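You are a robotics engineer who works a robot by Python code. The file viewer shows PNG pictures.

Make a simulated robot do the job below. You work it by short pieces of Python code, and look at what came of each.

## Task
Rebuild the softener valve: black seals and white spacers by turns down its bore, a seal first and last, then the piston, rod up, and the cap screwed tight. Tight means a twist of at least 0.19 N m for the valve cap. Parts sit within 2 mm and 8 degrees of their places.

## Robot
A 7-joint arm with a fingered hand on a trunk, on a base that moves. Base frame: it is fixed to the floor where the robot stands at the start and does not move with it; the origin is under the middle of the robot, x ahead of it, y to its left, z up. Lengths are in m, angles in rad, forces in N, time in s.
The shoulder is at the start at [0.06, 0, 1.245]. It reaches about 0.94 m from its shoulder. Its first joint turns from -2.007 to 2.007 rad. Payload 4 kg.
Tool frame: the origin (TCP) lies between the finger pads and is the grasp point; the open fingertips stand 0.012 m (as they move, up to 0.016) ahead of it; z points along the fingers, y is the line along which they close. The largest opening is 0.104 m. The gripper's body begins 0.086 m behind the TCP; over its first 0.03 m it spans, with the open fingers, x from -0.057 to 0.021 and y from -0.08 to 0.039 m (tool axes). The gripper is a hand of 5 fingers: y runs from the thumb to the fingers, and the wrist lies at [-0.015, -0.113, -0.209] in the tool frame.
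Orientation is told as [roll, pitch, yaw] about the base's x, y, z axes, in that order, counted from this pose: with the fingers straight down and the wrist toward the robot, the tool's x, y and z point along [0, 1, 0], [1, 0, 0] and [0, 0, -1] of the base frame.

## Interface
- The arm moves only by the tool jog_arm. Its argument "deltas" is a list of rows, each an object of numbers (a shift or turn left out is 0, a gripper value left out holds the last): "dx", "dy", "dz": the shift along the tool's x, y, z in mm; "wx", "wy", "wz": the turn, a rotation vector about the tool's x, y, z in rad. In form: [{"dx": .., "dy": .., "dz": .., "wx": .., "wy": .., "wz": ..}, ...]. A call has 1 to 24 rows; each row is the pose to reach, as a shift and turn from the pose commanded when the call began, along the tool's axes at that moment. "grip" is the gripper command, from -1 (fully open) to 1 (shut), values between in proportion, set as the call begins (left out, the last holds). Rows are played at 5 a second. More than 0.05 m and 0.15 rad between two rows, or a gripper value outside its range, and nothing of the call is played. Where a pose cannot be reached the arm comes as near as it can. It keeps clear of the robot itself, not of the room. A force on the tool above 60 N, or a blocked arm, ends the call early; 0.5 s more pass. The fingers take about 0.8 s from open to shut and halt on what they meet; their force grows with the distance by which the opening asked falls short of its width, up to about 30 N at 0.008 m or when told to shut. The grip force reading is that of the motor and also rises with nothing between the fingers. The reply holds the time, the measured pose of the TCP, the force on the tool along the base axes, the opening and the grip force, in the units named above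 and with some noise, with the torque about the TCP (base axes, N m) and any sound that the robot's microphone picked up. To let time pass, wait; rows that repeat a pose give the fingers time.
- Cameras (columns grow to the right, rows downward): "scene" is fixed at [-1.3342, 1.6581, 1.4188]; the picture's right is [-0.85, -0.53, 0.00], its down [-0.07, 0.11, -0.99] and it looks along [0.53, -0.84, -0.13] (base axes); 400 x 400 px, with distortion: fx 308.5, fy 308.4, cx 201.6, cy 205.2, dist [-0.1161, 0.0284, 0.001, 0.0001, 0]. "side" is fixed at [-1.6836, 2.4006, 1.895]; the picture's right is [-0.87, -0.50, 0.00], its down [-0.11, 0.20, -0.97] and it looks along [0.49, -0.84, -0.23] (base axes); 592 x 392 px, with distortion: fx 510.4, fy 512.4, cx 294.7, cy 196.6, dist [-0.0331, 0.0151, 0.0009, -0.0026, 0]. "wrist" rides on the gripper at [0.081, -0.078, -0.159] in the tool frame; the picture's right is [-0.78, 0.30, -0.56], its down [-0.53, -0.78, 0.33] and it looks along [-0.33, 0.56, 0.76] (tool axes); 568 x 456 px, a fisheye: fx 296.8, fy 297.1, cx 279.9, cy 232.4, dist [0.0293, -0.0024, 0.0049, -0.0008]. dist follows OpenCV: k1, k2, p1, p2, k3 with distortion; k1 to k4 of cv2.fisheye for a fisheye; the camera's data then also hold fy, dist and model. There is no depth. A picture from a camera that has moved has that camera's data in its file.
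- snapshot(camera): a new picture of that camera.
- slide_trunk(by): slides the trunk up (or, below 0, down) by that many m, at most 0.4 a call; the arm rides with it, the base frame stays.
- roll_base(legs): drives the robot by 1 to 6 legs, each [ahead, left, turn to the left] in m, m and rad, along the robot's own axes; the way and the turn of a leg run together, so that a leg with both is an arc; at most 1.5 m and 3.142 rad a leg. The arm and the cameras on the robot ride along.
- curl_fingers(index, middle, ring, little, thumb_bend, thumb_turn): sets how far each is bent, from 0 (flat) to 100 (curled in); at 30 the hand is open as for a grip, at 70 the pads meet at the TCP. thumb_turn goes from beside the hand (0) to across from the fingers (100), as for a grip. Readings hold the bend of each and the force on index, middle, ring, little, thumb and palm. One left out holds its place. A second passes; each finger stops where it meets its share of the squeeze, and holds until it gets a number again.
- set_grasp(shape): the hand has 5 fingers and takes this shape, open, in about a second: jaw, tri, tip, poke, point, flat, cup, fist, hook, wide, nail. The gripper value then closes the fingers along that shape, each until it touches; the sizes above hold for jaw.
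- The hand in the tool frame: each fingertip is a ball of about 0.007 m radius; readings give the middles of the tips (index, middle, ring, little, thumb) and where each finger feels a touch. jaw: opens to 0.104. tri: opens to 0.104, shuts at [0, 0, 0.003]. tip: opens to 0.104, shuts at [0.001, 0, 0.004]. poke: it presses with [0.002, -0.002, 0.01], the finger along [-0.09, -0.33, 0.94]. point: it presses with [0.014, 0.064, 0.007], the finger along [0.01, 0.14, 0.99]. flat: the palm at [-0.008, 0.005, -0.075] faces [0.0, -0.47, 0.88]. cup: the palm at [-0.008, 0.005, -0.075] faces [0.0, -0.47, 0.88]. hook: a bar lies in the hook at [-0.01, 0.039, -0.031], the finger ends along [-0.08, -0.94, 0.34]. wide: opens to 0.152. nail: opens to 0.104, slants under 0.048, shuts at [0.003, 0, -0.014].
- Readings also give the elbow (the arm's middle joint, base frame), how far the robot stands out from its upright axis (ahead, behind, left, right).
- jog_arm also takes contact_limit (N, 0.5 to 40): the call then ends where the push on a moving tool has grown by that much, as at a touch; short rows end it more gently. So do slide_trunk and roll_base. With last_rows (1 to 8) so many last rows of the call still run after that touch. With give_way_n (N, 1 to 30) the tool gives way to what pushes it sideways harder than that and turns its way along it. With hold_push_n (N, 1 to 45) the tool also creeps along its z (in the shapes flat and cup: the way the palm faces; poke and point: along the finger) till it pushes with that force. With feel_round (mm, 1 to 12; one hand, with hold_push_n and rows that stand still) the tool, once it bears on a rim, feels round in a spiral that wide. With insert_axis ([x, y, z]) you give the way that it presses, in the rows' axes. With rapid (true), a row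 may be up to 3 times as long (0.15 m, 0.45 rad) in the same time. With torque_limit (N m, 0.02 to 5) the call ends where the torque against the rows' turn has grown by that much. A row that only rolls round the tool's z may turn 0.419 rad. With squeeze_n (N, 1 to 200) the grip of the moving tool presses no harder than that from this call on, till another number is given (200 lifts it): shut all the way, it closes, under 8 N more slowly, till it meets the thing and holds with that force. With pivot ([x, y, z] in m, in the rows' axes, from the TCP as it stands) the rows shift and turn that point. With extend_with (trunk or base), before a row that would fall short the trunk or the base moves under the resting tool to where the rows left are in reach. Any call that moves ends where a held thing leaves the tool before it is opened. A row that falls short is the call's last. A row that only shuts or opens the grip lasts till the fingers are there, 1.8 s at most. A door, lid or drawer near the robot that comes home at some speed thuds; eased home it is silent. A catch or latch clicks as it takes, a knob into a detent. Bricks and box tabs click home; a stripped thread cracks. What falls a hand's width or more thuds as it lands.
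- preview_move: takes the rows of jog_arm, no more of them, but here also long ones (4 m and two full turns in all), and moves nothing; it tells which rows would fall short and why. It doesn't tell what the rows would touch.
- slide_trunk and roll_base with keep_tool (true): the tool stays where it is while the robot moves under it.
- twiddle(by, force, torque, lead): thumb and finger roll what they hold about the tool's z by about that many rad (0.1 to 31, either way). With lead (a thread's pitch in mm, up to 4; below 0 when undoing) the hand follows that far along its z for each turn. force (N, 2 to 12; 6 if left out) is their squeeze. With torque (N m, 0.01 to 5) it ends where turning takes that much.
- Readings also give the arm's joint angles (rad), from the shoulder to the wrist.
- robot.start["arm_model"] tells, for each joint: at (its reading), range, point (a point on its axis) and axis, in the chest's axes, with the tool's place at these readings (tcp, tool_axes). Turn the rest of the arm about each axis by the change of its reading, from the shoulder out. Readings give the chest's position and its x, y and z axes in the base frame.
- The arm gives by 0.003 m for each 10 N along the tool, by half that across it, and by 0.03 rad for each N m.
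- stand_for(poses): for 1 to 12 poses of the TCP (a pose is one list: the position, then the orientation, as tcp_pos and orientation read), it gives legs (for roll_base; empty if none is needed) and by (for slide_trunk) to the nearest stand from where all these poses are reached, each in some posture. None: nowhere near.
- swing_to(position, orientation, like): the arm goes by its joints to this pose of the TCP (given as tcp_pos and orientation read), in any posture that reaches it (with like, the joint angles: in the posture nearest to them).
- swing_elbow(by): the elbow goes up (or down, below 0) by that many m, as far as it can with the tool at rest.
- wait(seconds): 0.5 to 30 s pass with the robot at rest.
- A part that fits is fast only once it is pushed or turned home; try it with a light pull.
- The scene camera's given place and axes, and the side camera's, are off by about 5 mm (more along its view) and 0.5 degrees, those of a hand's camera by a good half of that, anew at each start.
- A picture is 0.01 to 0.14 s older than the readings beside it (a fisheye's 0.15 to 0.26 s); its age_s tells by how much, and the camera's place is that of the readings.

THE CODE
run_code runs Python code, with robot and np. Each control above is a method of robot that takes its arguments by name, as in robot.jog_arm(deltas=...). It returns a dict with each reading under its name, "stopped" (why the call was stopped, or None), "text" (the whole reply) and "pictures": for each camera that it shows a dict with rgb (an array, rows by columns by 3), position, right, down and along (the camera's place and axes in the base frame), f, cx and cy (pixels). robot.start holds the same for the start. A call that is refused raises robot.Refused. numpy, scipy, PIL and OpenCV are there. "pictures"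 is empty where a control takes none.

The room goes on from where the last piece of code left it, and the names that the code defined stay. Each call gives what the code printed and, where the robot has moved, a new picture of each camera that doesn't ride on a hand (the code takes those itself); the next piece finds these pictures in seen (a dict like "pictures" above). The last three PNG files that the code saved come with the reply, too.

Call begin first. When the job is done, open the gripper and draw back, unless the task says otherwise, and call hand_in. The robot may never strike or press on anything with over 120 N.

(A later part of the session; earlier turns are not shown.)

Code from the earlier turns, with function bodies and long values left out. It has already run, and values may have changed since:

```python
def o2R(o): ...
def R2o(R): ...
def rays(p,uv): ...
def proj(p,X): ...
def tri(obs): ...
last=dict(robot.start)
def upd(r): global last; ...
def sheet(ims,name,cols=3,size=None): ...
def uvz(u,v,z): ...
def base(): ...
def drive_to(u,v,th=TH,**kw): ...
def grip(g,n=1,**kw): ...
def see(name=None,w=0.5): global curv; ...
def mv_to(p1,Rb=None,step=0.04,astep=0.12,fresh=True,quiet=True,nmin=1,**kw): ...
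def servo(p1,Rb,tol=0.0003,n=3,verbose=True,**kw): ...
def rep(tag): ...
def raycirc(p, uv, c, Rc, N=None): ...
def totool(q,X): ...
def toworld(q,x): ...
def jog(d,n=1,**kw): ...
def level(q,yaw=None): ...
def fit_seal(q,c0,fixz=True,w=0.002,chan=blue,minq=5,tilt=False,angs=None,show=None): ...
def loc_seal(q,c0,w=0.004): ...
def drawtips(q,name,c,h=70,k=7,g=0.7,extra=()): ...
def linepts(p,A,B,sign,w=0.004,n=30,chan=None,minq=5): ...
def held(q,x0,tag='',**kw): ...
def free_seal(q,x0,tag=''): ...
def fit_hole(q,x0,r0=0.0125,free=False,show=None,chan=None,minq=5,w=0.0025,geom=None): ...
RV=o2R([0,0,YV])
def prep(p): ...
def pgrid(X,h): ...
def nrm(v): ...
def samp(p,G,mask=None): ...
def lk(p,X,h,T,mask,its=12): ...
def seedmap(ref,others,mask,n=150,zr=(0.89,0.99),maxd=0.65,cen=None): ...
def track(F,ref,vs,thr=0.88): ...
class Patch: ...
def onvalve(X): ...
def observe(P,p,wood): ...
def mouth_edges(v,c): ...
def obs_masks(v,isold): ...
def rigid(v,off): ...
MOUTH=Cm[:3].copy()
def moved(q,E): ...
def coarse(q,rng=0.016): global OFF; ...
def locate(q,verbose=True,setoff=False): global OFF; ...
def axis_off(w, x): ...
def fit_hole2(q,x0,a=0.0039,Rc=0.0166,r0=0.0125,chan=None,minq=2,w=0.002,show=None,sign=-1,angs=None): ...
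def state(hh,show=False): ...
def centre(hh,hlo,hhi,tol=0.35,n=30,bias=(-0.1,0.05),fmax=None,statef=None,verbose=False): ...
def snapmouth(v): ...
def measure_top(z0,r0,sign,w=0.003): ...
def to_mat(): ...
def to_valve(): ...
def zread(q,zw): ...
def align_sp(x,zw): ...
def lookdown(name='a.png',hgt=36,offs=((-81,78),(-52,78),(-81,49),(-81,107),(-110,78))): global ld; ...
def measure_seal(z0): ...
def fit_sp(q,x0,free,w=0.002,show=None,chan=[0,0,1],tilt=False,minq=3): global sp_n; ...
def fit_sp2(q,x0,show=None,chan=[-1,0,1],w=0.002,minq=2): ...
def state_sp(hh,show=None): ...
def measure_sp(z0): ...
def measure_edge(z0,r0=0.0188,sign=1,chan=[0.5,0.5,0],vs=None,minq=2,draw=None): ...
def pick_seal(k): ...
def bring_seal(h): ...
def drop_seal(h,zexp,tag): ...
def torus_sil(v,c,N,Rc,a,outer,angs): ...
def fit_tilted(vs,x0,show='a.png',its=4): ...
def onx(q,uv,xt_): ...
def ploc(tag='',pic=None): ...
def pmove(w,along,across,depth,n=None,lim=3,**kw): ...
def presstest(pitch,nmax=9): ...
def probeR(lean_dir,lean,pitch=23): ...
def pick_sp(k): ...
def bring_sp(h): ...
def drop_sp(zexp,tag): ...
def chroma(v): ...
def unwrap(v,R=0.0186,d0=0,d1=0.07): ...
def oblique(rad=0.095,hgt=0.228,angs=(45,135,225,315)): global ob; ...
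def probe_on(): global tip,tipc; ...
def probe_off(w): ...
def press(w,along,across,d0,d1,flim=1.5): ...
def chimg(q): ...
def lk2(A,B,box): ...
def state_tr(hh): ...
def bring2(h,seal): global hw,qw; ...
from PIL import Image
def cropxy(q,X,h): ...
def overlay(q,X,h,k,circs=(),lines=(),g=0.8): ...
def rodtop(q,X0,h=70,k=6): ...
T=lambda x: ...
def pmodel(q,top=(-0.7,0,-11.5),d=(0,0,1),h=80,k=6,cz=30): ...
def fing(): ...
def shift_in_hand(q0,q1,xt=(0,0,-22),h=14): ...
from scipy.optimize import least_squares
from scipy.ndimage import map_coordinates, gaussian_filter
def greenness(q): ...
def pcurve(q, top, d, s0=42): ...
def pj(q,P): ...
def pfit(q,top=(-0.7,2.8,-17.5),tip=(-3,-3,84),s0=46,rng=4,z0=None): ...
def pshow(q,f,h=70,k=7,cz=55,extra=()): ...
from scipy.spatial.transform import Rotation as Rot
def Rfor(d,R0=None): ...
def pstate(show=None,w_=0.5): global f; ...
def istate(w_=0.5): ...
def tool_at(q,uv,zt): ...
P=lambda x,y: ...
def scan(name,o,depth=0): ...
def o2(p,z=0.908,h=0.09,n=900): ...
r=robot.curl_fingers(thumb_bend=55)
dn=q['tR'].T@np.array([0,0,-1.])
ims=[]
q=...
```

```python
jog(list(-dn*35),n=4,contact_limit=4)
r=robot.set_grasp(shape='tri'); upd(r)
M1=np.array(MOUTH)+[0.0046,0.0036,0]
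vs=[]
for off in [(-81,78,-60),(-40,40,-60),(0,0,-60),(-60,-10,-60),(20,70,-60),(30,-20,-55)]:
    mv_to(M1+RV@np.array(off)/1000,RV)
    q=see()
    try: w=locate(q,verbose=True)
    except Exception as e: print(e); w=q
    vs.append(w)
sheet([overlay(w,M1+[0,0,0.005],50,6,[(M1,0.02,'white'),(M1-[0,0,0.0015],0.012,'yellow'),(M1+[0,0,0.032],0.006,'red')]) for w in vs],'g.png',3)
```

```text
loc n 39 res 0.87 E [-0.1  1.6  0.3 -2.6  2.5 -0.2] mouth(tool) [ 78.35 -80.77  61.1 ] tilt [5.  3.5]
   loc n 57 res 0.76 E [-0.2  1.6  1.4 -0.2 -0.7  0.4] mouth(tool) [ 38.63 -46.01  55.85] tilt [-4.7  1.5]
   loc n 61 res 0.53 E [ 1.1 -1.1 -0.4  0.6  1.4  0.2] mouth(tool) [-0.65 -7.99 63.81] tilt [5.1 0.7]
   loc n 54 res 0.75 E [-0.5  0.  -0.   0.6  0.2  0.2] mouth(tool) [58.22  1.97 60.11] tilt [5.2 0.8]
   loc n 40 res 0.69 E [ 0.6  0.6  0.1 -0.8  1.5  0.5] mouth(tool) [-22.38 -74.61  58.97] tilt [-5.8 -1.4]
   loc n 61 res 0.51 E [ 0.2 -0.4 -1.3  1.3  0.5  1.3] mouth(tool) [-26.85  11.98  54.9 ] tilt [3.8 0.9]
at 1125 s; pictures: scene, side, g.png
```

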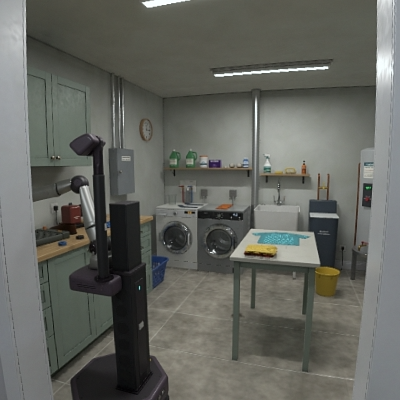

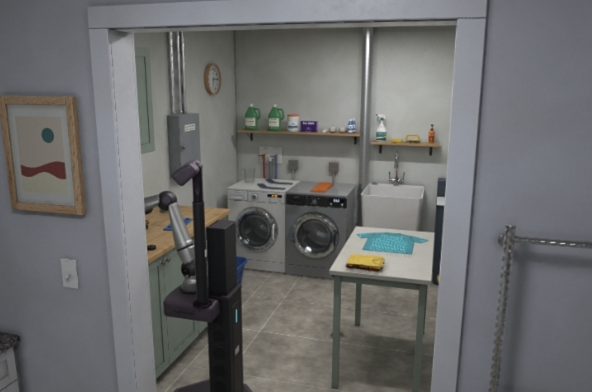

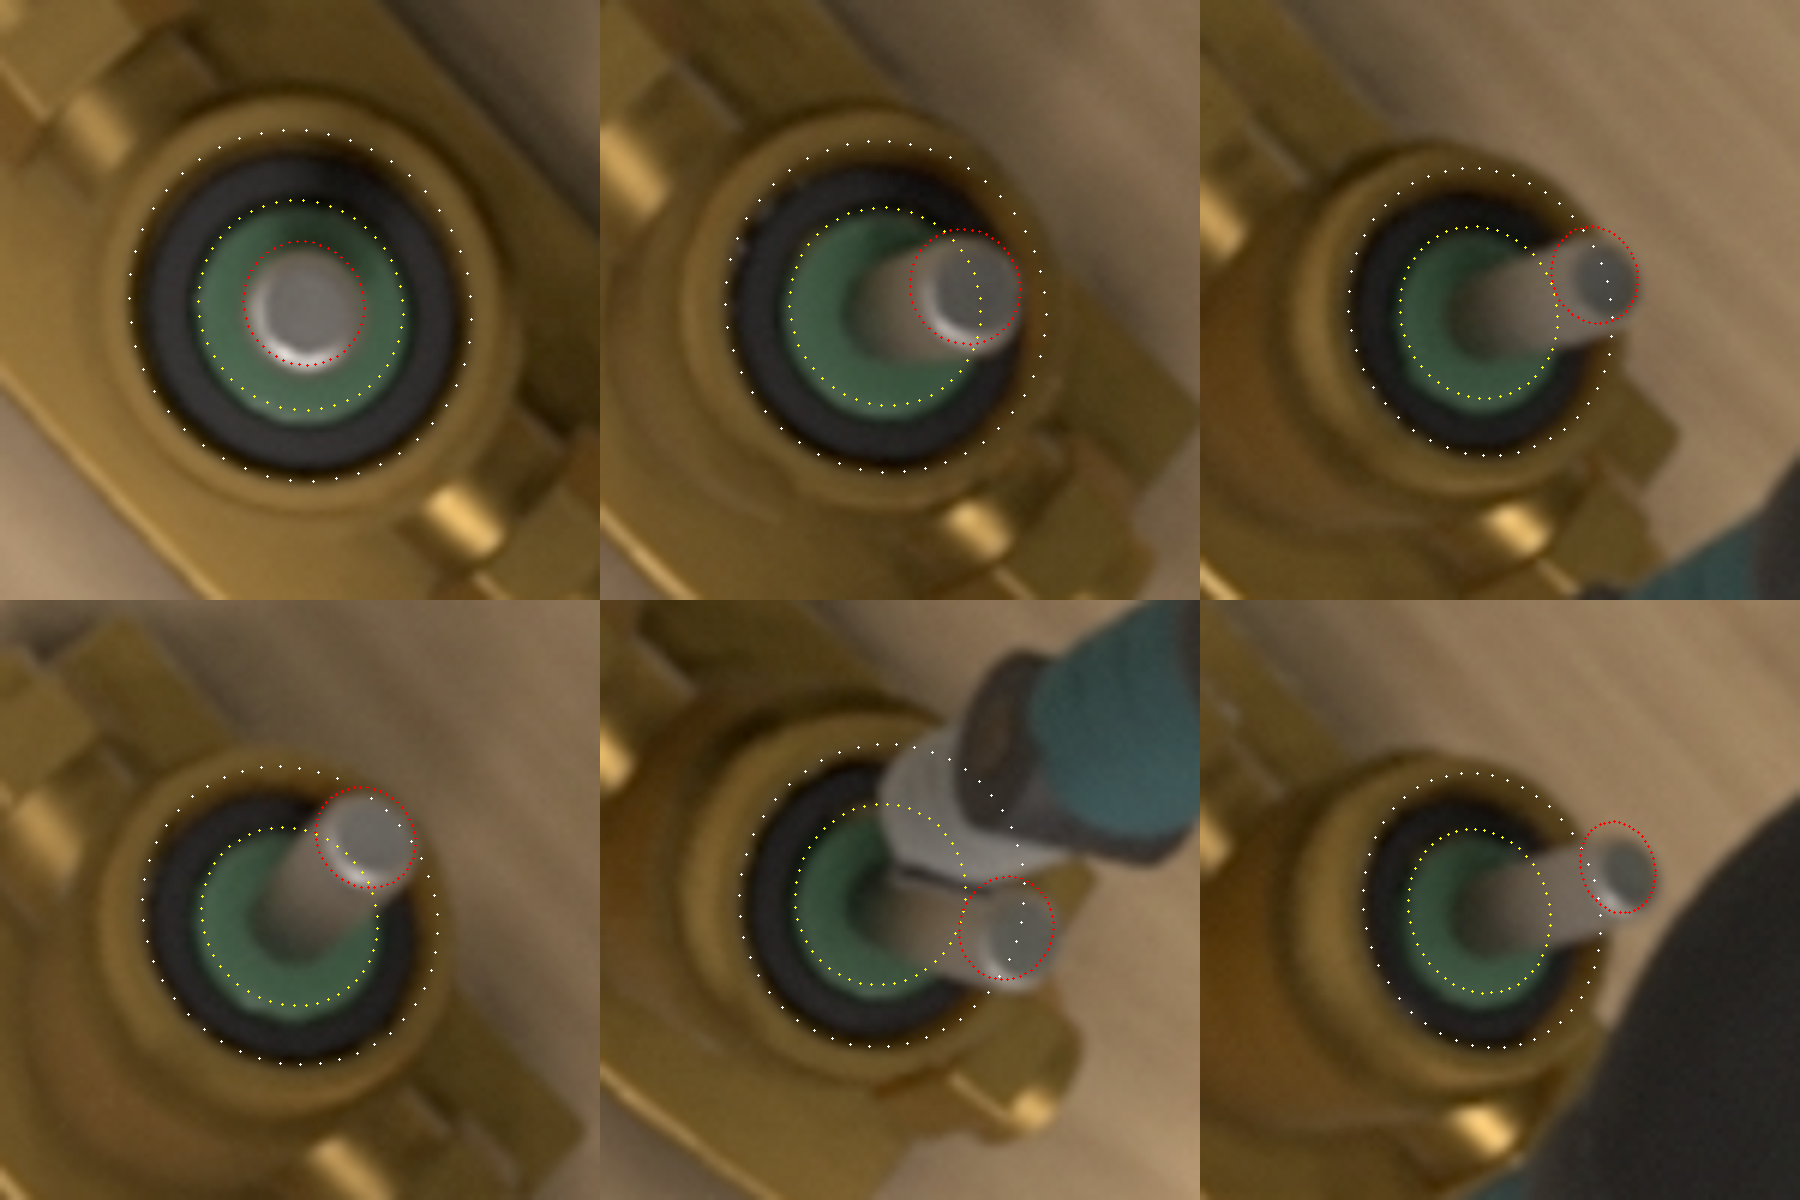

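```python
def cfit(views,c,r,chanf,sign,w=2.0,fixz=False,fixr=False,mask=None,minq=1.0,na=72,its=3):
    # generic horizontal circle fit; sign=+1: channel falls going outward
    x=np.r_[np.array(c)*1000,r]; ch=[gaussian_filter(chanf(v['rgb'].astype(float)),0.5) for v in views]
    t=np.linspace(0,2*np.pi,na,endpoint=False); E=np.c_[np.cos(t),np.sin(t),0*t]
    for it in range(its):
        obs=[]
        ss=np.linspace(-w,w,33)
        for v,C in zip(views,ch):
            for e in E:
                if mask is not None and not mask(v,x[:3]/1000,e,x[3]/1000): continue
                P=(x[:3]+np.outer(x[3]+ss,e))/1000; uv=proj(v,P)
                prof=map_coordinates(C,[uv[:,1],uv[:,0]],order=1)
                g=-sign*np.gradient(prof); k=np.argmax(g)
                if k<3 or k>29 or sign*(prof[0]-prof[-1])<minq: continue
                ww=np.clip(g-0.5*g[k],0,None); s_=(ss*ww).sum()/ww.sum()
                u=proj(v,(x[:3]+(x[3]+s_)*e)/1000)
                obs.append((v['position']*1000,rays(v,u)[0]))
        O=np.array([o[0] for o in obs]);D=np.array([o[1] for o in obs]); x0_=x.copy()
        def res(y):
            z=x0_[2] if fixz else y[2]; rr=x0_[3] if fixr else y[3]
            P=O+D*((z-O[:,2])/D[:,2])[:,None]
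            return np.r_[np.hypot(P[:,0]-y[0],P[:,1]-y[1])-rr,1e-3*(y[2:]-x0_[2:])]
        s=least_squares(res,x,loss='soft_l1',f_scale=0.2); x=s.x
    return x,len(obs),np.median(np.abs(s.fun))
grn=lambda a:a[...,1]-0.5*(a[...,0]+a[...,2])
lum=lambda a:a.mean(2)
yel=lambda a:a[...,0]-a[...,2]
def notbehind(v,c,e,r):
    d=(c-v['position'])[:2]; n=np.linalg.norm(d)
    return n<0.02 or (e[:2]@d/n)<0.55
V5=[vs[i] for i in (0,1,2,3,5)]
xg=cfit(V5,M1-[0,0,0.002],12.3,grn,1,mask=notbehind,minq=4); print('green top',xg)
xs=cfit([vs[0]],M1-[0,0,0.002],18.3,yel,-1,fixz=True,minq=5); print('seal outer, top view',xs)
xr=cfit([vs[0]],M1-[0,0,0.001],23.5,lum,1,fixz=True,minq=3,w=1.5); print('neck outer, top view',xr)
xt=cfit([vs[0]],M1+[0,0,0.031],6,grn,-1,fixz=True,minq=3); print('rod, top view',xt)
xg0=cfit([vs[0]],M1-[0,0,0.002],12.3,grn,1,fixz=True,minq=3); print('green, top view',xg0)
picks=[(308,312),(974-600,292),(1603-1200,277),(372,836-600),(1018-600,933-600),(1627-1200,870-600)]
obs=[]
for v,pk in zip(vs,picks):
    x0,y0=cropxy(v,M1+[0,0,0.005],50); obs.append((v,(x0+pk[0]/6-.5,y0+pk[1]/6-.5)))
print(tri(obs)); print(M1)
```

```text
green top (array([421.4678, 923.7093, 980.9556,  12.5011]), 270, np.float64(0.14300726121129692))
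seal outer, top view (array([421.4377, 924.3649, 981.9784,  19.5334]), 72, np.float64(0.07910658417175398))
neck outer, top view (array([422.1138, 925.0046, 982.9784,  23.3434]), 72, np.float64(0.113289297414644))
rod, top view (array([ 421.5615,  923.939 , 1014.9784,    6.1156]), 72, np.float64(0.04720183628039498))
green, top view (array([421.5485, 923.7926, 981.9784,  12.4239]), 72, np.float64(0.0725873119335132))
(array([0.422 , 0.9241, 1.0175]), [array([-0.1, -0.5]), array([-0.2, -0.2]), array([0.2, 0.1]), array([0.1, 0.4]), array([-0.3,  0.2]), array([ 0.2, -0.1])])
[0.422  0.9248 0.984 ]
at 1125 s; pictures: none, as the robot has not moved
```

```python
MOUTH_OLD=np.array(MOUTH).copy()
MOUTH=np.array([0.4221,0.9250,0.984]); ROD=np.array([0.4218,0.9240,1.017])
valve_ref=vs[2]; valve_top=vs[0]
mv_to(np.array([MOUTH[0],MOUTH[1],1.12]),RV)
mv_to(uvz(0.58,0.56,1.12),o2R([0,0,0.3]))
drive_to(0.02,0.22)
C0=np.array([0.5333,0.2957,0.917])
RC=o2R([0,0,0.3])
mv_to(C0+[0,0,0.12],RC)
q=see(); print(last['text'])
Image.fromarray(q['rgb'].astype(np.uint8)).resize((1136,912),Image.BICUBIC).save('w.png')
```

```text
t 1130.4 p [0.5395, 0.287, 1.1196] o [0.0, -0.007, 0.292] F [-0.2, 0.2, 0.4] M [0.0, 0.01, 0.03] w 0.0983 gf 0.0 ff [0.1, 0.0, 0.1, 0.0, 0.0, 0.0]  
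   base [0.0189 0.2151 0.    ] 0.247
clock: 1132.1
tcp_pos: [0.5342, 0.2943, 1.0368]
orientation: [-0.001, -0.003, 0.296]
wrist_force: [0.3, 0.8, -0.3]
mean force: [-0.1, 0.12, 0.33]
moment: [-0.01, -0.03, 0.02]
width: 0.0983
grasp_force: 0.2
shape: tri
bend: [30.0, 30.0, 95.0, 96.0, 34.0, 97.0]
finger forces: [0.0, 0.0, 0.1, 0.0, 0.1, 0.0]
fingertips: [[0.0082, 0.058, 0.0029], [-0.0082, 0.059, 0.0037], [-0.0251, -0.0069, -0.0554], [-0.0363, -0.0086, -0.0622], [-0.0005, -0.0595, 0.0018]]
joint angles: [0.901, 0.265, 0.841, 1.674, -0.133, 0.648, -0.115]
elbow: [0.1001, 0.1732, 1.3405]
trunk travel left (down, up): [-0.585, 0.405]
robot x, y, heading: [-0.0347, 0.2129, 0.247]
stands out: [0.645, 0.276, 0.276, 0.276]
chest position: [-0.0305, 0.2123, 1.0042]
chest axes: [[0.9703, 0.2419, -0.0011], [-0.2419, 0.9703, -0.0003], [0.001, 0.0005, 1.0]]
at 1132 s; pictures: scene, side, w.png
```

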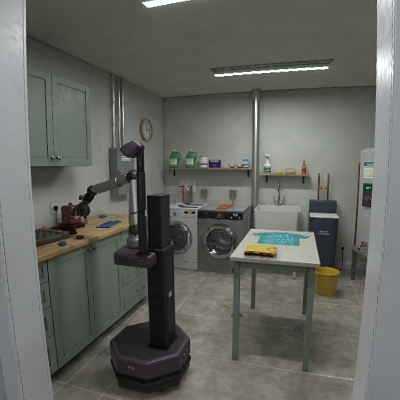

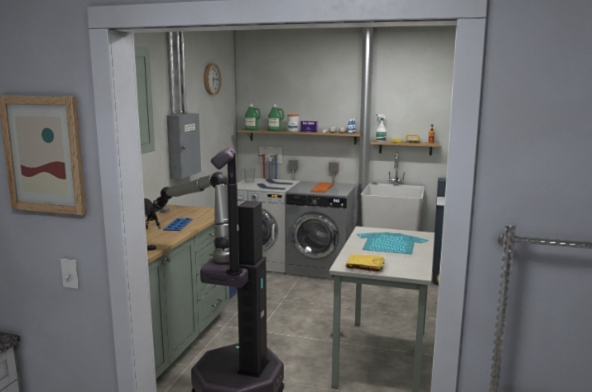

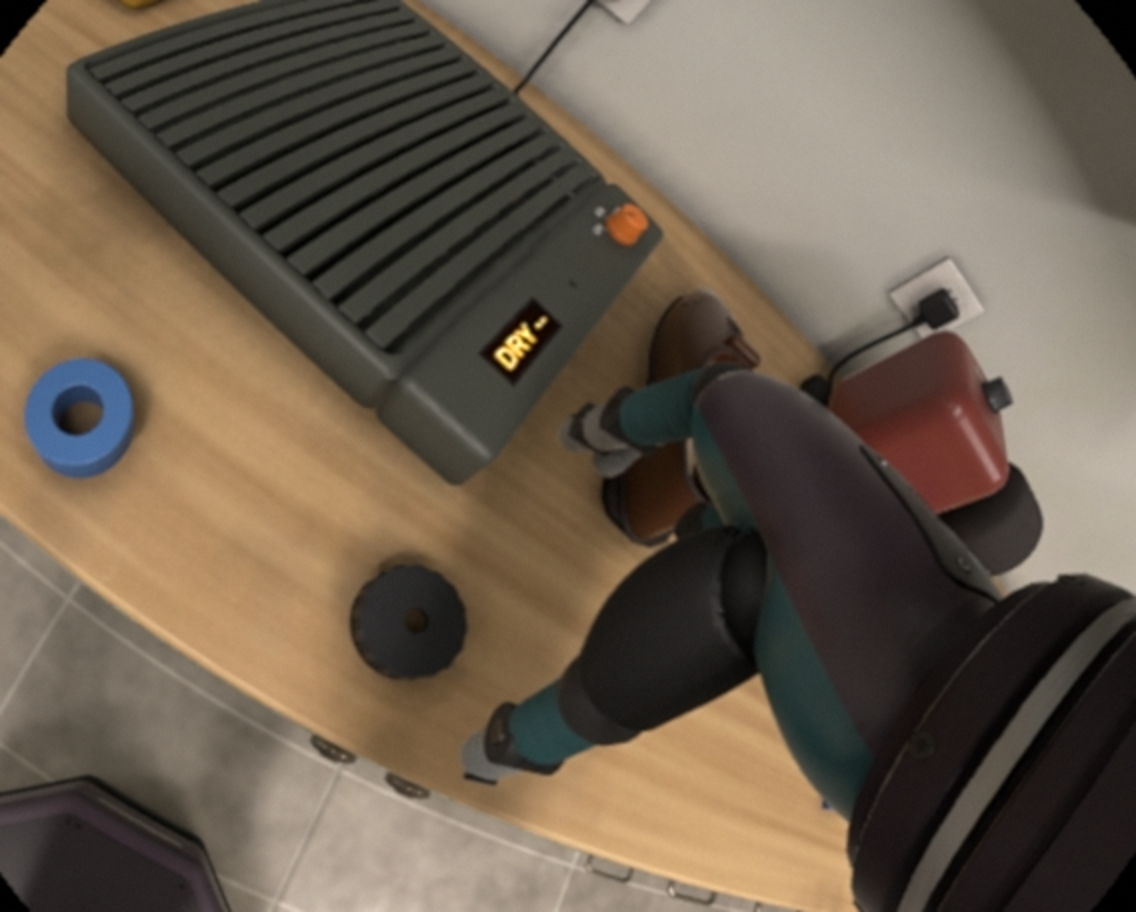

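```python
cv=[]
for off in [(-70,50,-125),(-60,-10,-70),(0,-70,-40),(50,-30,-50),(0,0,-50)]:
    mv_to(C0+RC@np.array(off)/1000,RC)
    cv.append(see())
sheet([overlay(v,C0-[0,0,0.005],60,5,[(C0,0.0275,'red'),(C0,0.0065,'yellow'),(C0-[0,0,0.018],0.0275,'cyan')],g=0.55) for v in cv],'g.png',3)
```

```text
at 1142 s; pictures: scene, side, g.png
```

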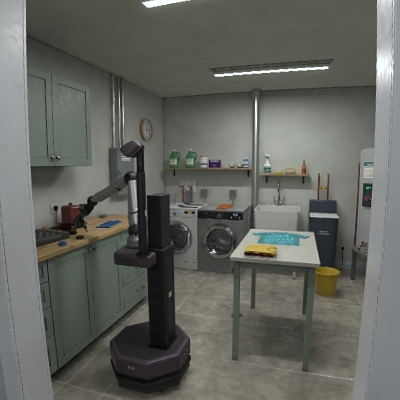

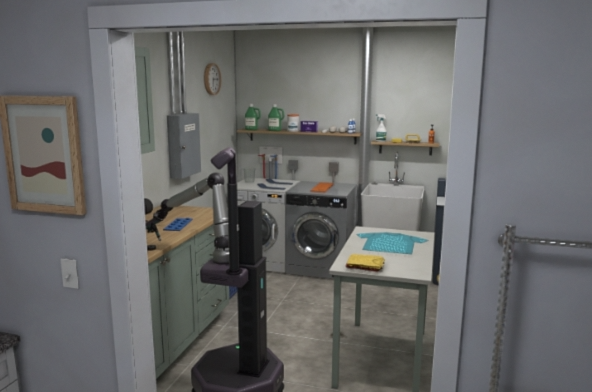

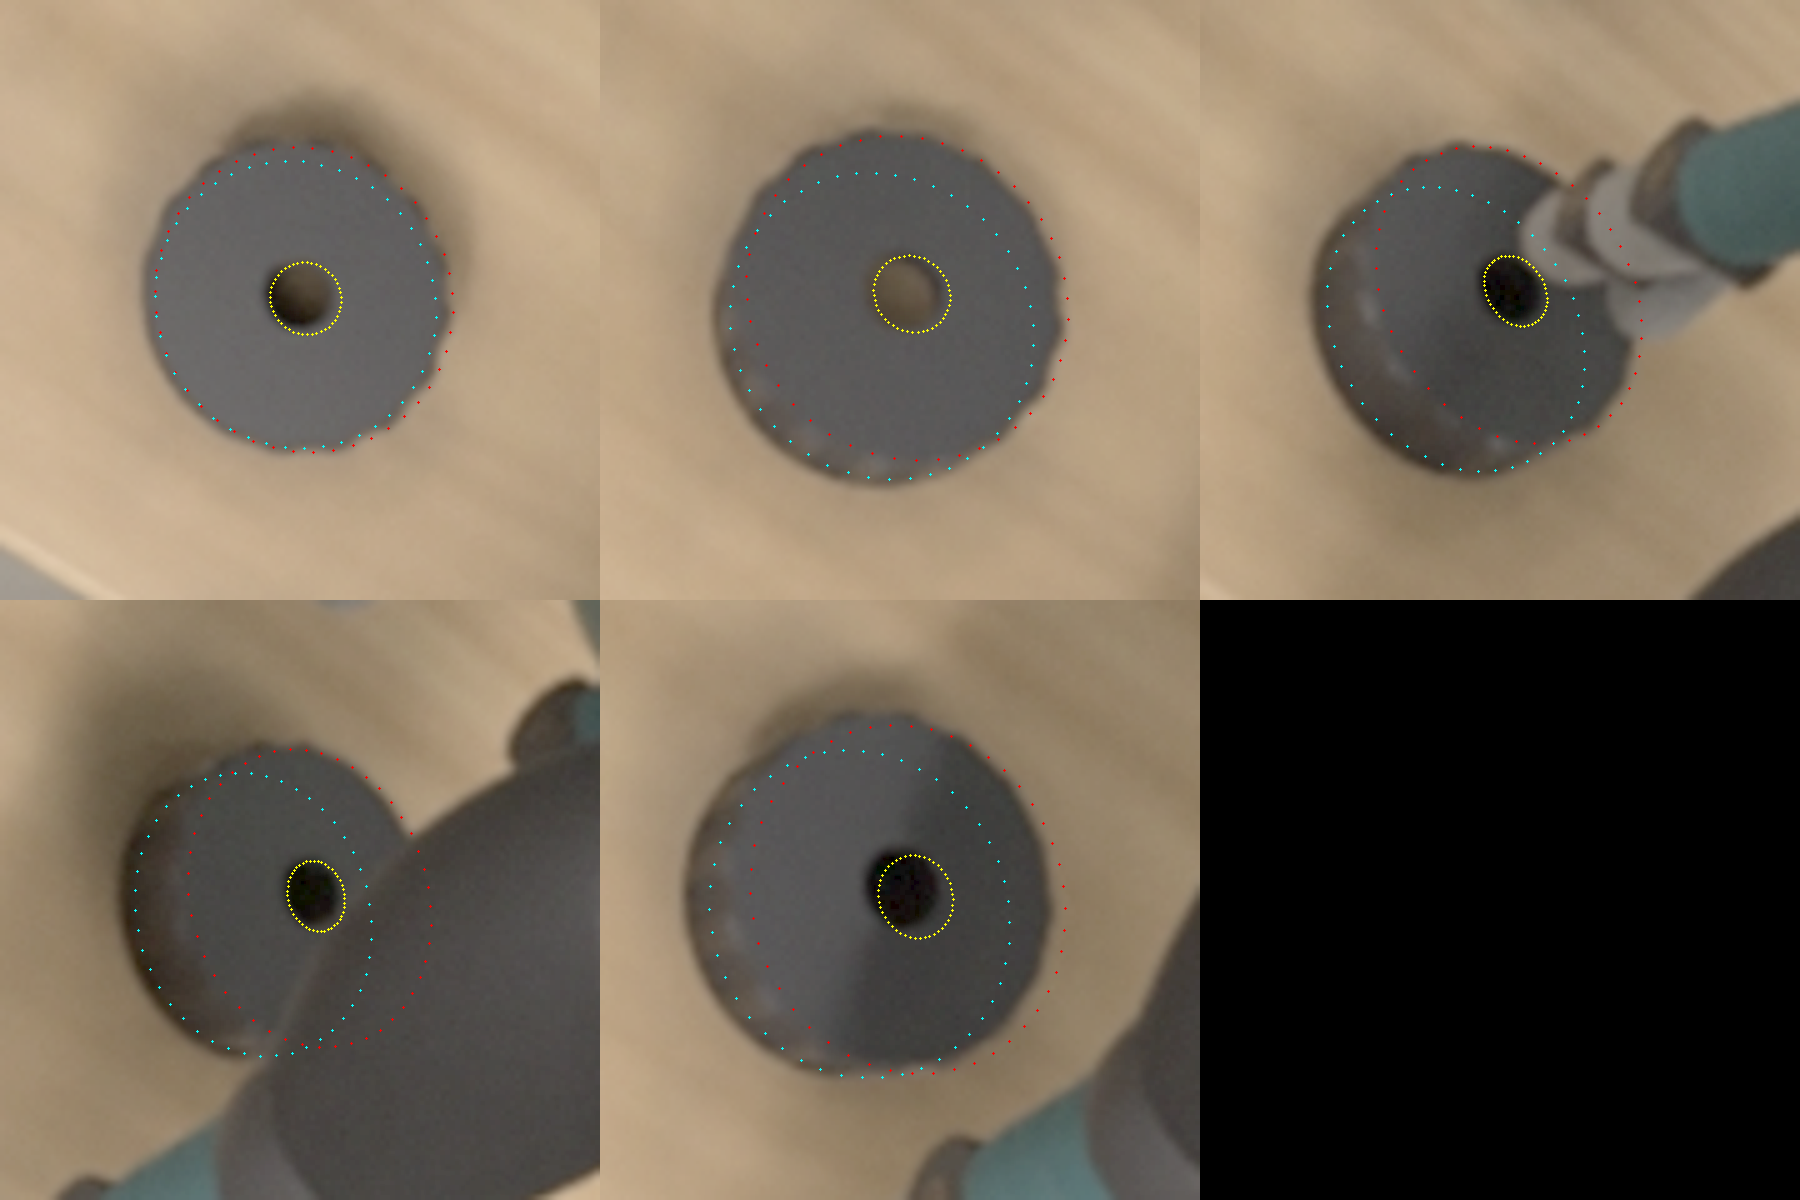

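```python
def far(v,c,e,r):
    d=(c-v['position'])[:2]; return (e[:2]@d/np.linalg.norm(d))>0.1
def near(v,c,e,r):
    d=(c-v['position'])[:2]; return (e[:2]@d/np.linalg.norm(d))<-0.2
C1=C0+[0.000,0.0015,0]
xt=cfit(cv,C1,27.8,yel,-1,w=3,mask=far,minq=20); print('top',xt)
xb=cfit(cv[1:],C1-[0,0,0.018],28,yel,-1,w=3,mask=near,minq=20); print('bottom',xb)
xh=cfit(cv[2:],C1,6.5,lum,-1,w=2.5,minq=5); print('hole',xh)
for v in cv[2:]:
    print(cfit([v],C1,6.5,lum,-1,w=2.5,minq=5,fixz=True))
```

```text
top (array([533.4166, 297.2501, 914.7159,  28.1142]), 136, np.float64(0.32159290845931565))
bottom (array([532.7385, 297.0976, 897.4727,  29.0779]), 111, np.float64(0.2752224750195218))
hole (array([532.7173, 297.2987, 917.2241,   6.3498]), 215, np.float64(0.3815470997430701))
(array([532.6921, 296.84  , 917.    ,   6.5694]), 72, np.float64(0.18998900318456569))
(array([533.0117, 297.06  , 917.    ,   6.223 ]), 72, np.float64(0.09583343175641046))
(array([532.589 , 298.4857, 917.    ,   6.4016]), 72, np.float64(0.05985596294130602))
at 1142 s; pictures: none, as the robot has not moved
```

```python
CAP=np.array([0.5329,0.2973,0.9168])
def hole_tool(q,X0,zt=None):
    x,n,e=cfit([q],X0,6.4,lum,-1,w=2.5,minq=5,fixz=True)
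    return totool(q,x[:3]/1000)*1000,x[3],n,e
grip(-0.45,3)
q=see(); print(R2o(q['tR']))
ht,r_,n_,e_=hole_tool(q,CAP); print(ht,r_,n_)
jog([ht[0]+0.3,ht[1]+0.5,ht[2]-14],n=4,contact_limit=3)
q=see(); print(R2o(q['tR']),q['tp'])
ht,r_,n_,e_=hole_tool(q,CAP); print(ht,r_,n_)
def capshow(q,c=(-0.3,-0.5,-4.2),h=80,k=6,extra=()):
    T=lambda x:toworld(q,np.array(x)/1000.); c=np.array(c,float); n=q['tR'][:,2]
    return overlay(q,T(c+[0,0,8]),h,k,[(T(c),0.0283,'red',n),(T(c),0.0065,'yellow',n),(T(c+[0,0,18.5]),0.029,'cyan',n)]+list(extra),g=0.55)
im1=capshow(q,(-0.3,-0.5,ht[2]))
jog([ht[0]+0.3,ht[1]+0.5,ht[2]+4.2],n=5,contact_limit=3); print(last['stopped'])
q=see(); print(R2o(q['tR']),q['tp'],fing())
ht,r_,n_,e_=hole_tool(q,CAP); print(ht,r_,n_)
sheet([im1,capshow(q)],'g.png',2)
```

```text
[0.0004 0.0013 0.2999]
[ 1.5199 -1.7738 46.6349] 6.371403655479765 72
[0.0009 0.0029 0.2976] [0.5326 0.2968 0.9338]
[-0.6579  0.5612 16.9623] 6.486443017370336 72
None
[-0.0021  0.0019  0.2991] [0.5343 0.2947 0.9115] mean force: [0.61, 0.17, 0.18] | width: 0.077 | grasp_force: 0.1 | bend: [40.0, 41.0, 95.0, 96.0, 41.0, 99.0] | finger forces: [0.1, 0.1, 0.0, 0.1, 0.0, 0.0] | fingertips: [[0.008, 0.0454, 0.0035], [-0.0088, 0.0455, 0.0031], [-0.0247, -0.0065, -0.056], [-0.0364, -0.0085, -0.0605], [0.0006, -0.0451, 0.0033]]
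[ 1.8244 -1.4348 -5.3171] 6.549316825517373 72
at 1148 s; pictures: scene, side, g.png
```

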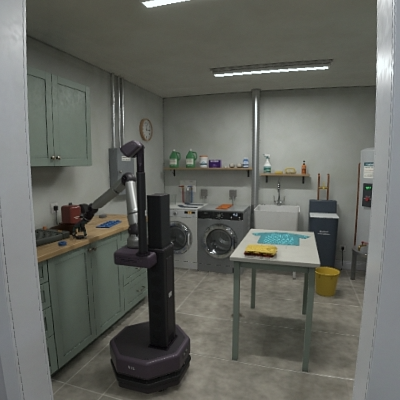

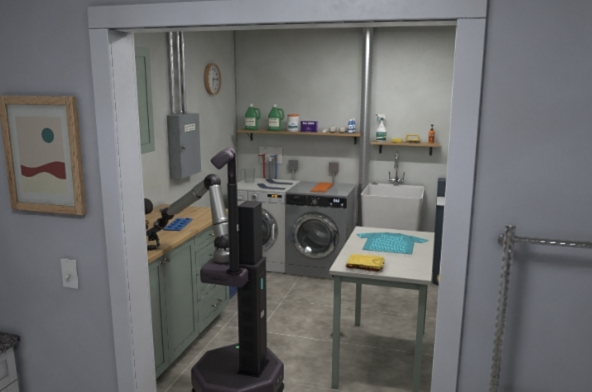

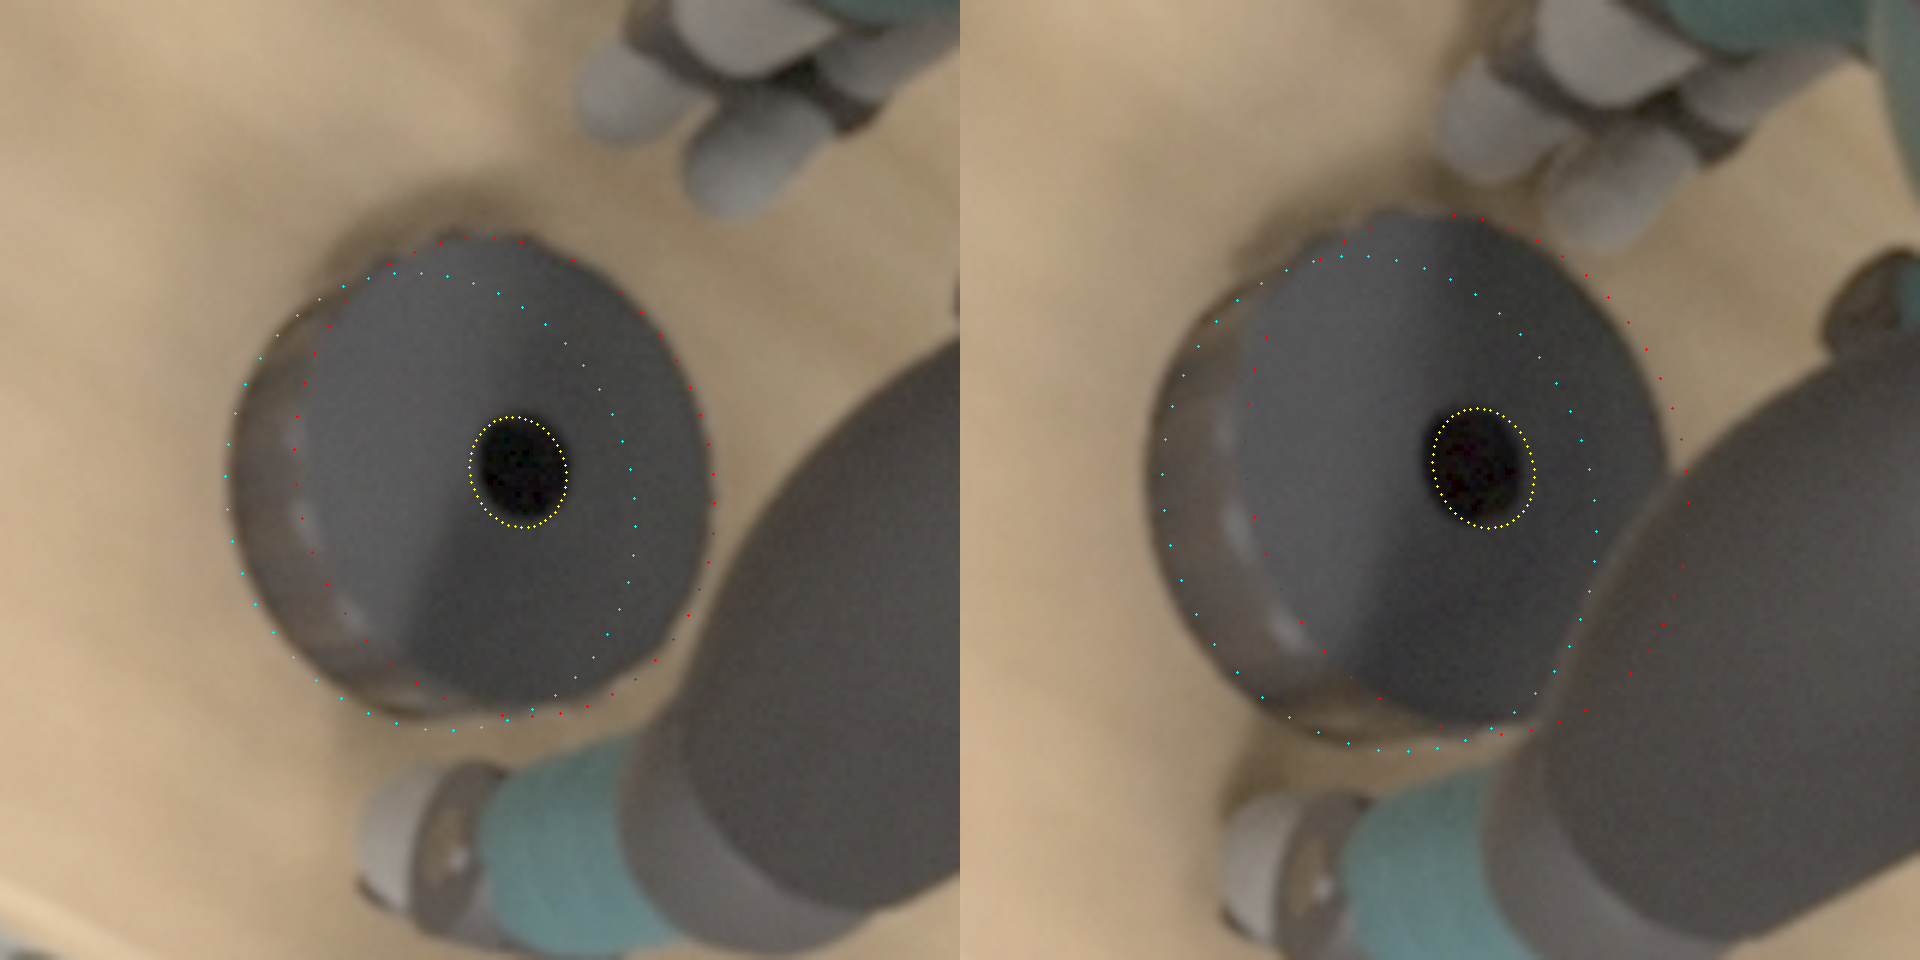

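```python
jog([1.5,-0.7,-0.5],n=2)
grip(-0.15,4,squeeze_n=10)
q=see(); print(fing()); print(hole_tool(q,CAP)); im1=capshow(q); qpre=q
grip(1.0,6,squeeze_n=10)
q=see(w=1.5); print(fing()); print(hole_tool(q,CAP),R2o(q['tR']),q['tp']); qgr=q
sheet([im1,capshow(q)],'g.png',2)
```

```text
mean force: [-0.03, -0.06, -0.45] | width: 0.0607 | grasp_force: 0.0 | bend: [47.0, 47.0, 95.0, 96.0, 46.0, 99.0] | finger forces: [0.1, 0.1, 0.0, 0.0, 0.0, 0.0] | fingertips: [[0.0079, 0.0362, 0.0042], [-0.0096, 0.0369, 0.0038], [-0.0248, -0.0066, -0.0547], [-0.0361, -0.0079, -0.0621], [0.0001, -0.0377, 0.0027]]
(array([-0.9857,  1.8251, -4.0301]), np.float64(6.609905578963127), 72, np.float64(0.09910600325602914))
mean force: [0.0, 0.25, -0.06] | width: 0.0508 | grasp_force: 10.0 | bend: [51.0, 50.0, 100.0, 100.0, 50.0, 100.0] | finger forces: [4.8, 5.3, 0.0, 0.0, 9.8, 0.1] | fingertips: [[0.0089, 0.032, 0.004], [-0.0086, 0.0316, 0.004], [-0.0252, -0.005, -0.0644], [-0.0356, -0.0066, -0.0696], [0.0001, -0.0339, 0.0032]] | touch: [[0.0076, 0.0276, 0.0041], [-0.008, 0.0279, 0.0048], -, -, [0.0002, -0.029, 0.0027]]
(array([-1.4999,  0.1317, -3.9798]), np.float64(6.594406538074011), 72, np.float64(0.09384985475465424)) [-0.0008  0.0014  0.2994] [0.5343 0.2977 0.9128]
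at 1155 s; pictures: scene, side, g.png
```

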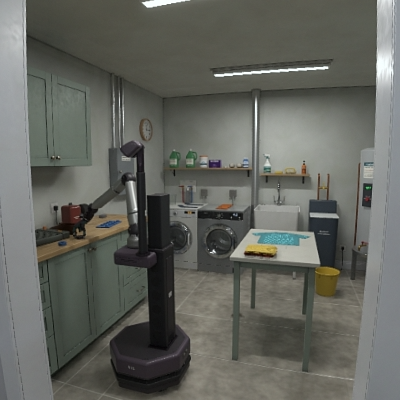

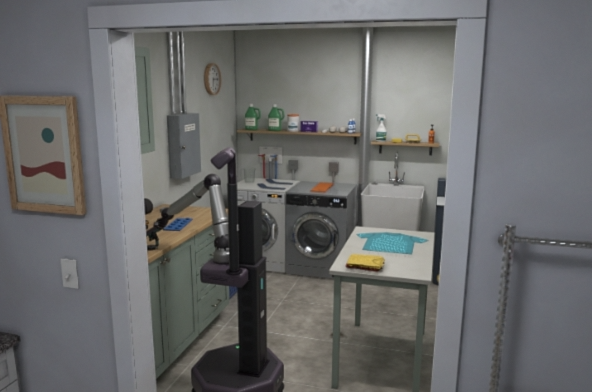

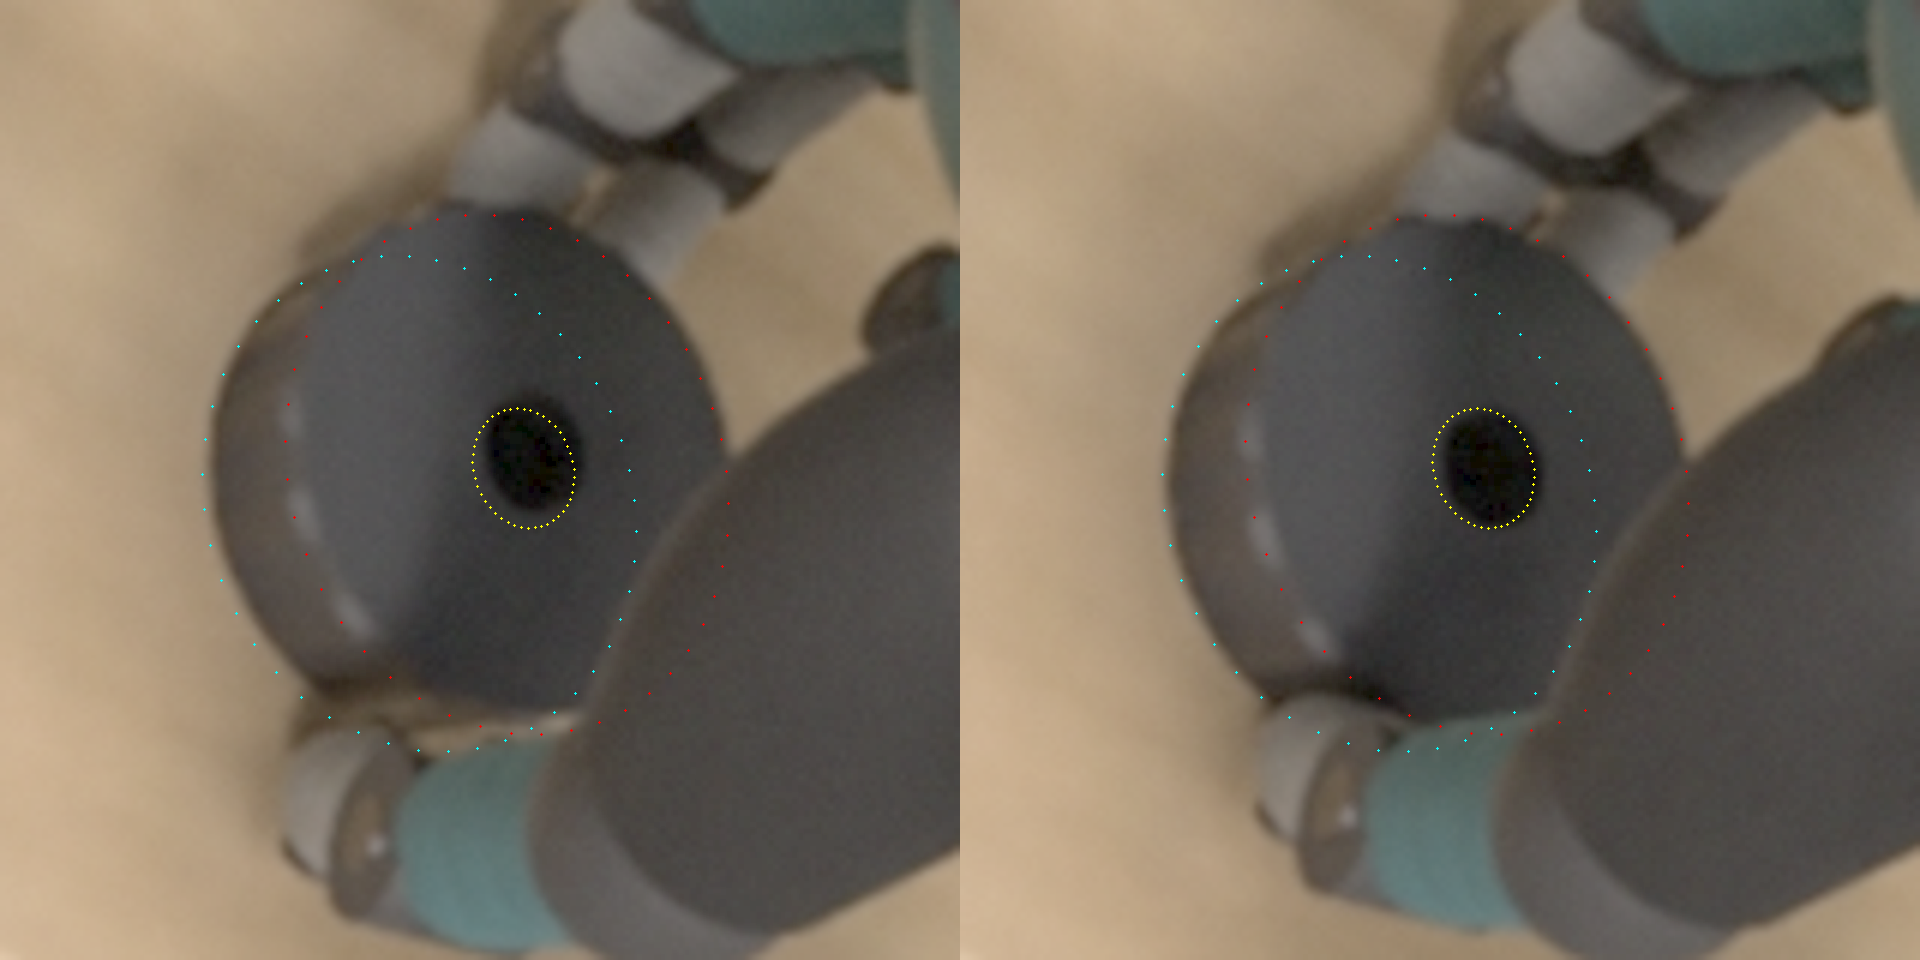

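```python
def capfit(q,c0=(-1,-0.3,-4.8),n0=(0,0),use_hole=True,verbose=False):
    # pose of cap in tool frame from outline: top far arc, bottom near arc, hole
    a=q['rgb'].astype(float); Y=gaussian_filter(yel(a),0.5); L=gaussian_filter(lum(a),0.5)
    cam=totool(q,q['position'])*1000
    x=np.r_[c0,n0]
    angT=np.radians(np.r_[np.arange(18,58,4),np.arange(118,165,4)]); angB=np.radians(np.arange(-62,22,4)); angH=np.radians(np.arange(0,360,15))
    def pts(x,dr=0):
        R=Rot.from_rotvec([x[3],x[4],0]).as_matrix(); c=x[:3]
        f=lambda an,r,z:c+(R@np.c_[(r+dr)*np.cos(an),(r+dr)*np.sin(an),0*an+z].T).T
        return np.vstack([f(angT,CRT,0.8),f(angB,CRB,CH),f(angH,6.55,0)])
    nT,nB=len(angT),len(angB)
    for it in range(3):
        u0=pj(q,pts(x)); nn=pj(q,pts(x,0.5))-u0; nn/=np.linalg.norm(nn,axis=1)[:,None]
        ss=np.arange(-3.5,3.51,0.25); E=[];W=[]
        for i,(u,n) in enumerate(zip(u0,nn)):
            p=u+ss[:,None]*n; C=L if i>=nT+nB else Y
            prof=map_coordinates(C,[p[:,1],p[:,0]],order=1); g=np.gradient(prof); k=np.argmax(g); ww=np.clip(g-0.5*g[k],0,None)
            E.append(u+n*((ss*ww).sum()/max(ww.sum(),1e-9))); W.append(min(1,max(0,prof[-1]-prof[0])/(8 if i>=nT+nB else 25))*(use_hole or i<nT+nB))
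        E=np.array(E);W=np.array(W)
        res=lambda x:np.r_[((pj(q,pts(x))-E)*nn).sum(1)*W,(x[2]-c0[2])*1.0]
        s=least_squares(res,x,loss='soft_l1',f_scale=0.4); x=s.x
    r=s.fun
    if verbose: print('res T %.2f B %.2f H %.2f'%(r[:nT].mean(),r[nT:nT+nB].mean(),r[nT+nB:-1].mean()),'rms %.2f'%np.sqrt((r**2).mean()))
    return x
CRT,CRB,CH=28.1,28.9,18.2
print('on counter',capfit(qpre,(-1,1.5,-4.8),verbose=True),capfit(qgr,verbose=True))
jog([0,0,-6],n=3)
q=see(w=3); print(fing()); print(capfit(q,verbose=True)); im1=capshow(q,(-1,-0.3,-4.8))
jog([0,0,-190],n=10)
q=see(w=2); print(fing(),q['tp']); print(capfit(q,verbose=True))
sheet([im1,capshow(q,(-1,-0.3,-4.8))],'g.png',2)
```

```text
res T 0.00 B -0.05 H 0.13 rms 0.50
res T -0.03 B -0.06 H 0.11 rms 0.48
on counter [ 0.9986 -0.0392 -7.5828  0.0129  0.0028] [ 0.5445 -1.7699 -7.6533  0.0151  0.0051]
mean force: [0.1, -0.16, -0.35] | width: 0.0508 | grasp_force: 9.4 | bend: [51.0, 51.0, 100.0, 100.0, 51.0, 99.0] | finger forces: [5.0, 5.0, 0.0, 0.1, 9.7, 0.1] | fingertips: [[0.0089, 0.032, 0.004], [-0.0088, 0.0313, 0.0047], [-0.0262, -0.0038, -0.066], [-0.0372, -0.0062, -0.0697], [0.0003, -0.0351, 0.0032]] | touch: [[0.0079, 0.0267, 0.0043], [-0.0089, 0.0268, 0.0039], -, -, [0.0013, -0.0291, 0.0035]]
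res T 0.03 B -0.07 H 0.20 rms 0.53
[ 0.9656 -1.789  -7.514   0.0148  0.0122]
mean force: [0.14, 0.0, -0.24] | width: 0.0503 | grasp_force: 10.3 | bend: [51.0, 51.0, 100.0, 100.0, 51.0, 100.0] | finger forces: [4.9, 5.2, 0.0, 0.1, 9.6, 0.0] | fingertips: [[0.0089, 0.032, 0.004], [-0.0078, 0.0309, 0.0039], [-0.0262, -0.0038, -0.066], [-0.0372, -0.0062, -0.0697], [0.0002, -0.0346, 0.0028]] | touch: [[0.0082, 0.0268, 0.0037], [-0.0083, 0.0272, 0.004], -, -, [-0.0014, -0.0306, 0.0037]] [0.5312 0.2981 1.1087]
res T -0.03 B 0.03 H 0.00 rms 0.33
[ 0.2741 -0.7585 -4.7009  0.0018 -0.0787]
at 1164 s; pictures: scene, side, g.png
```

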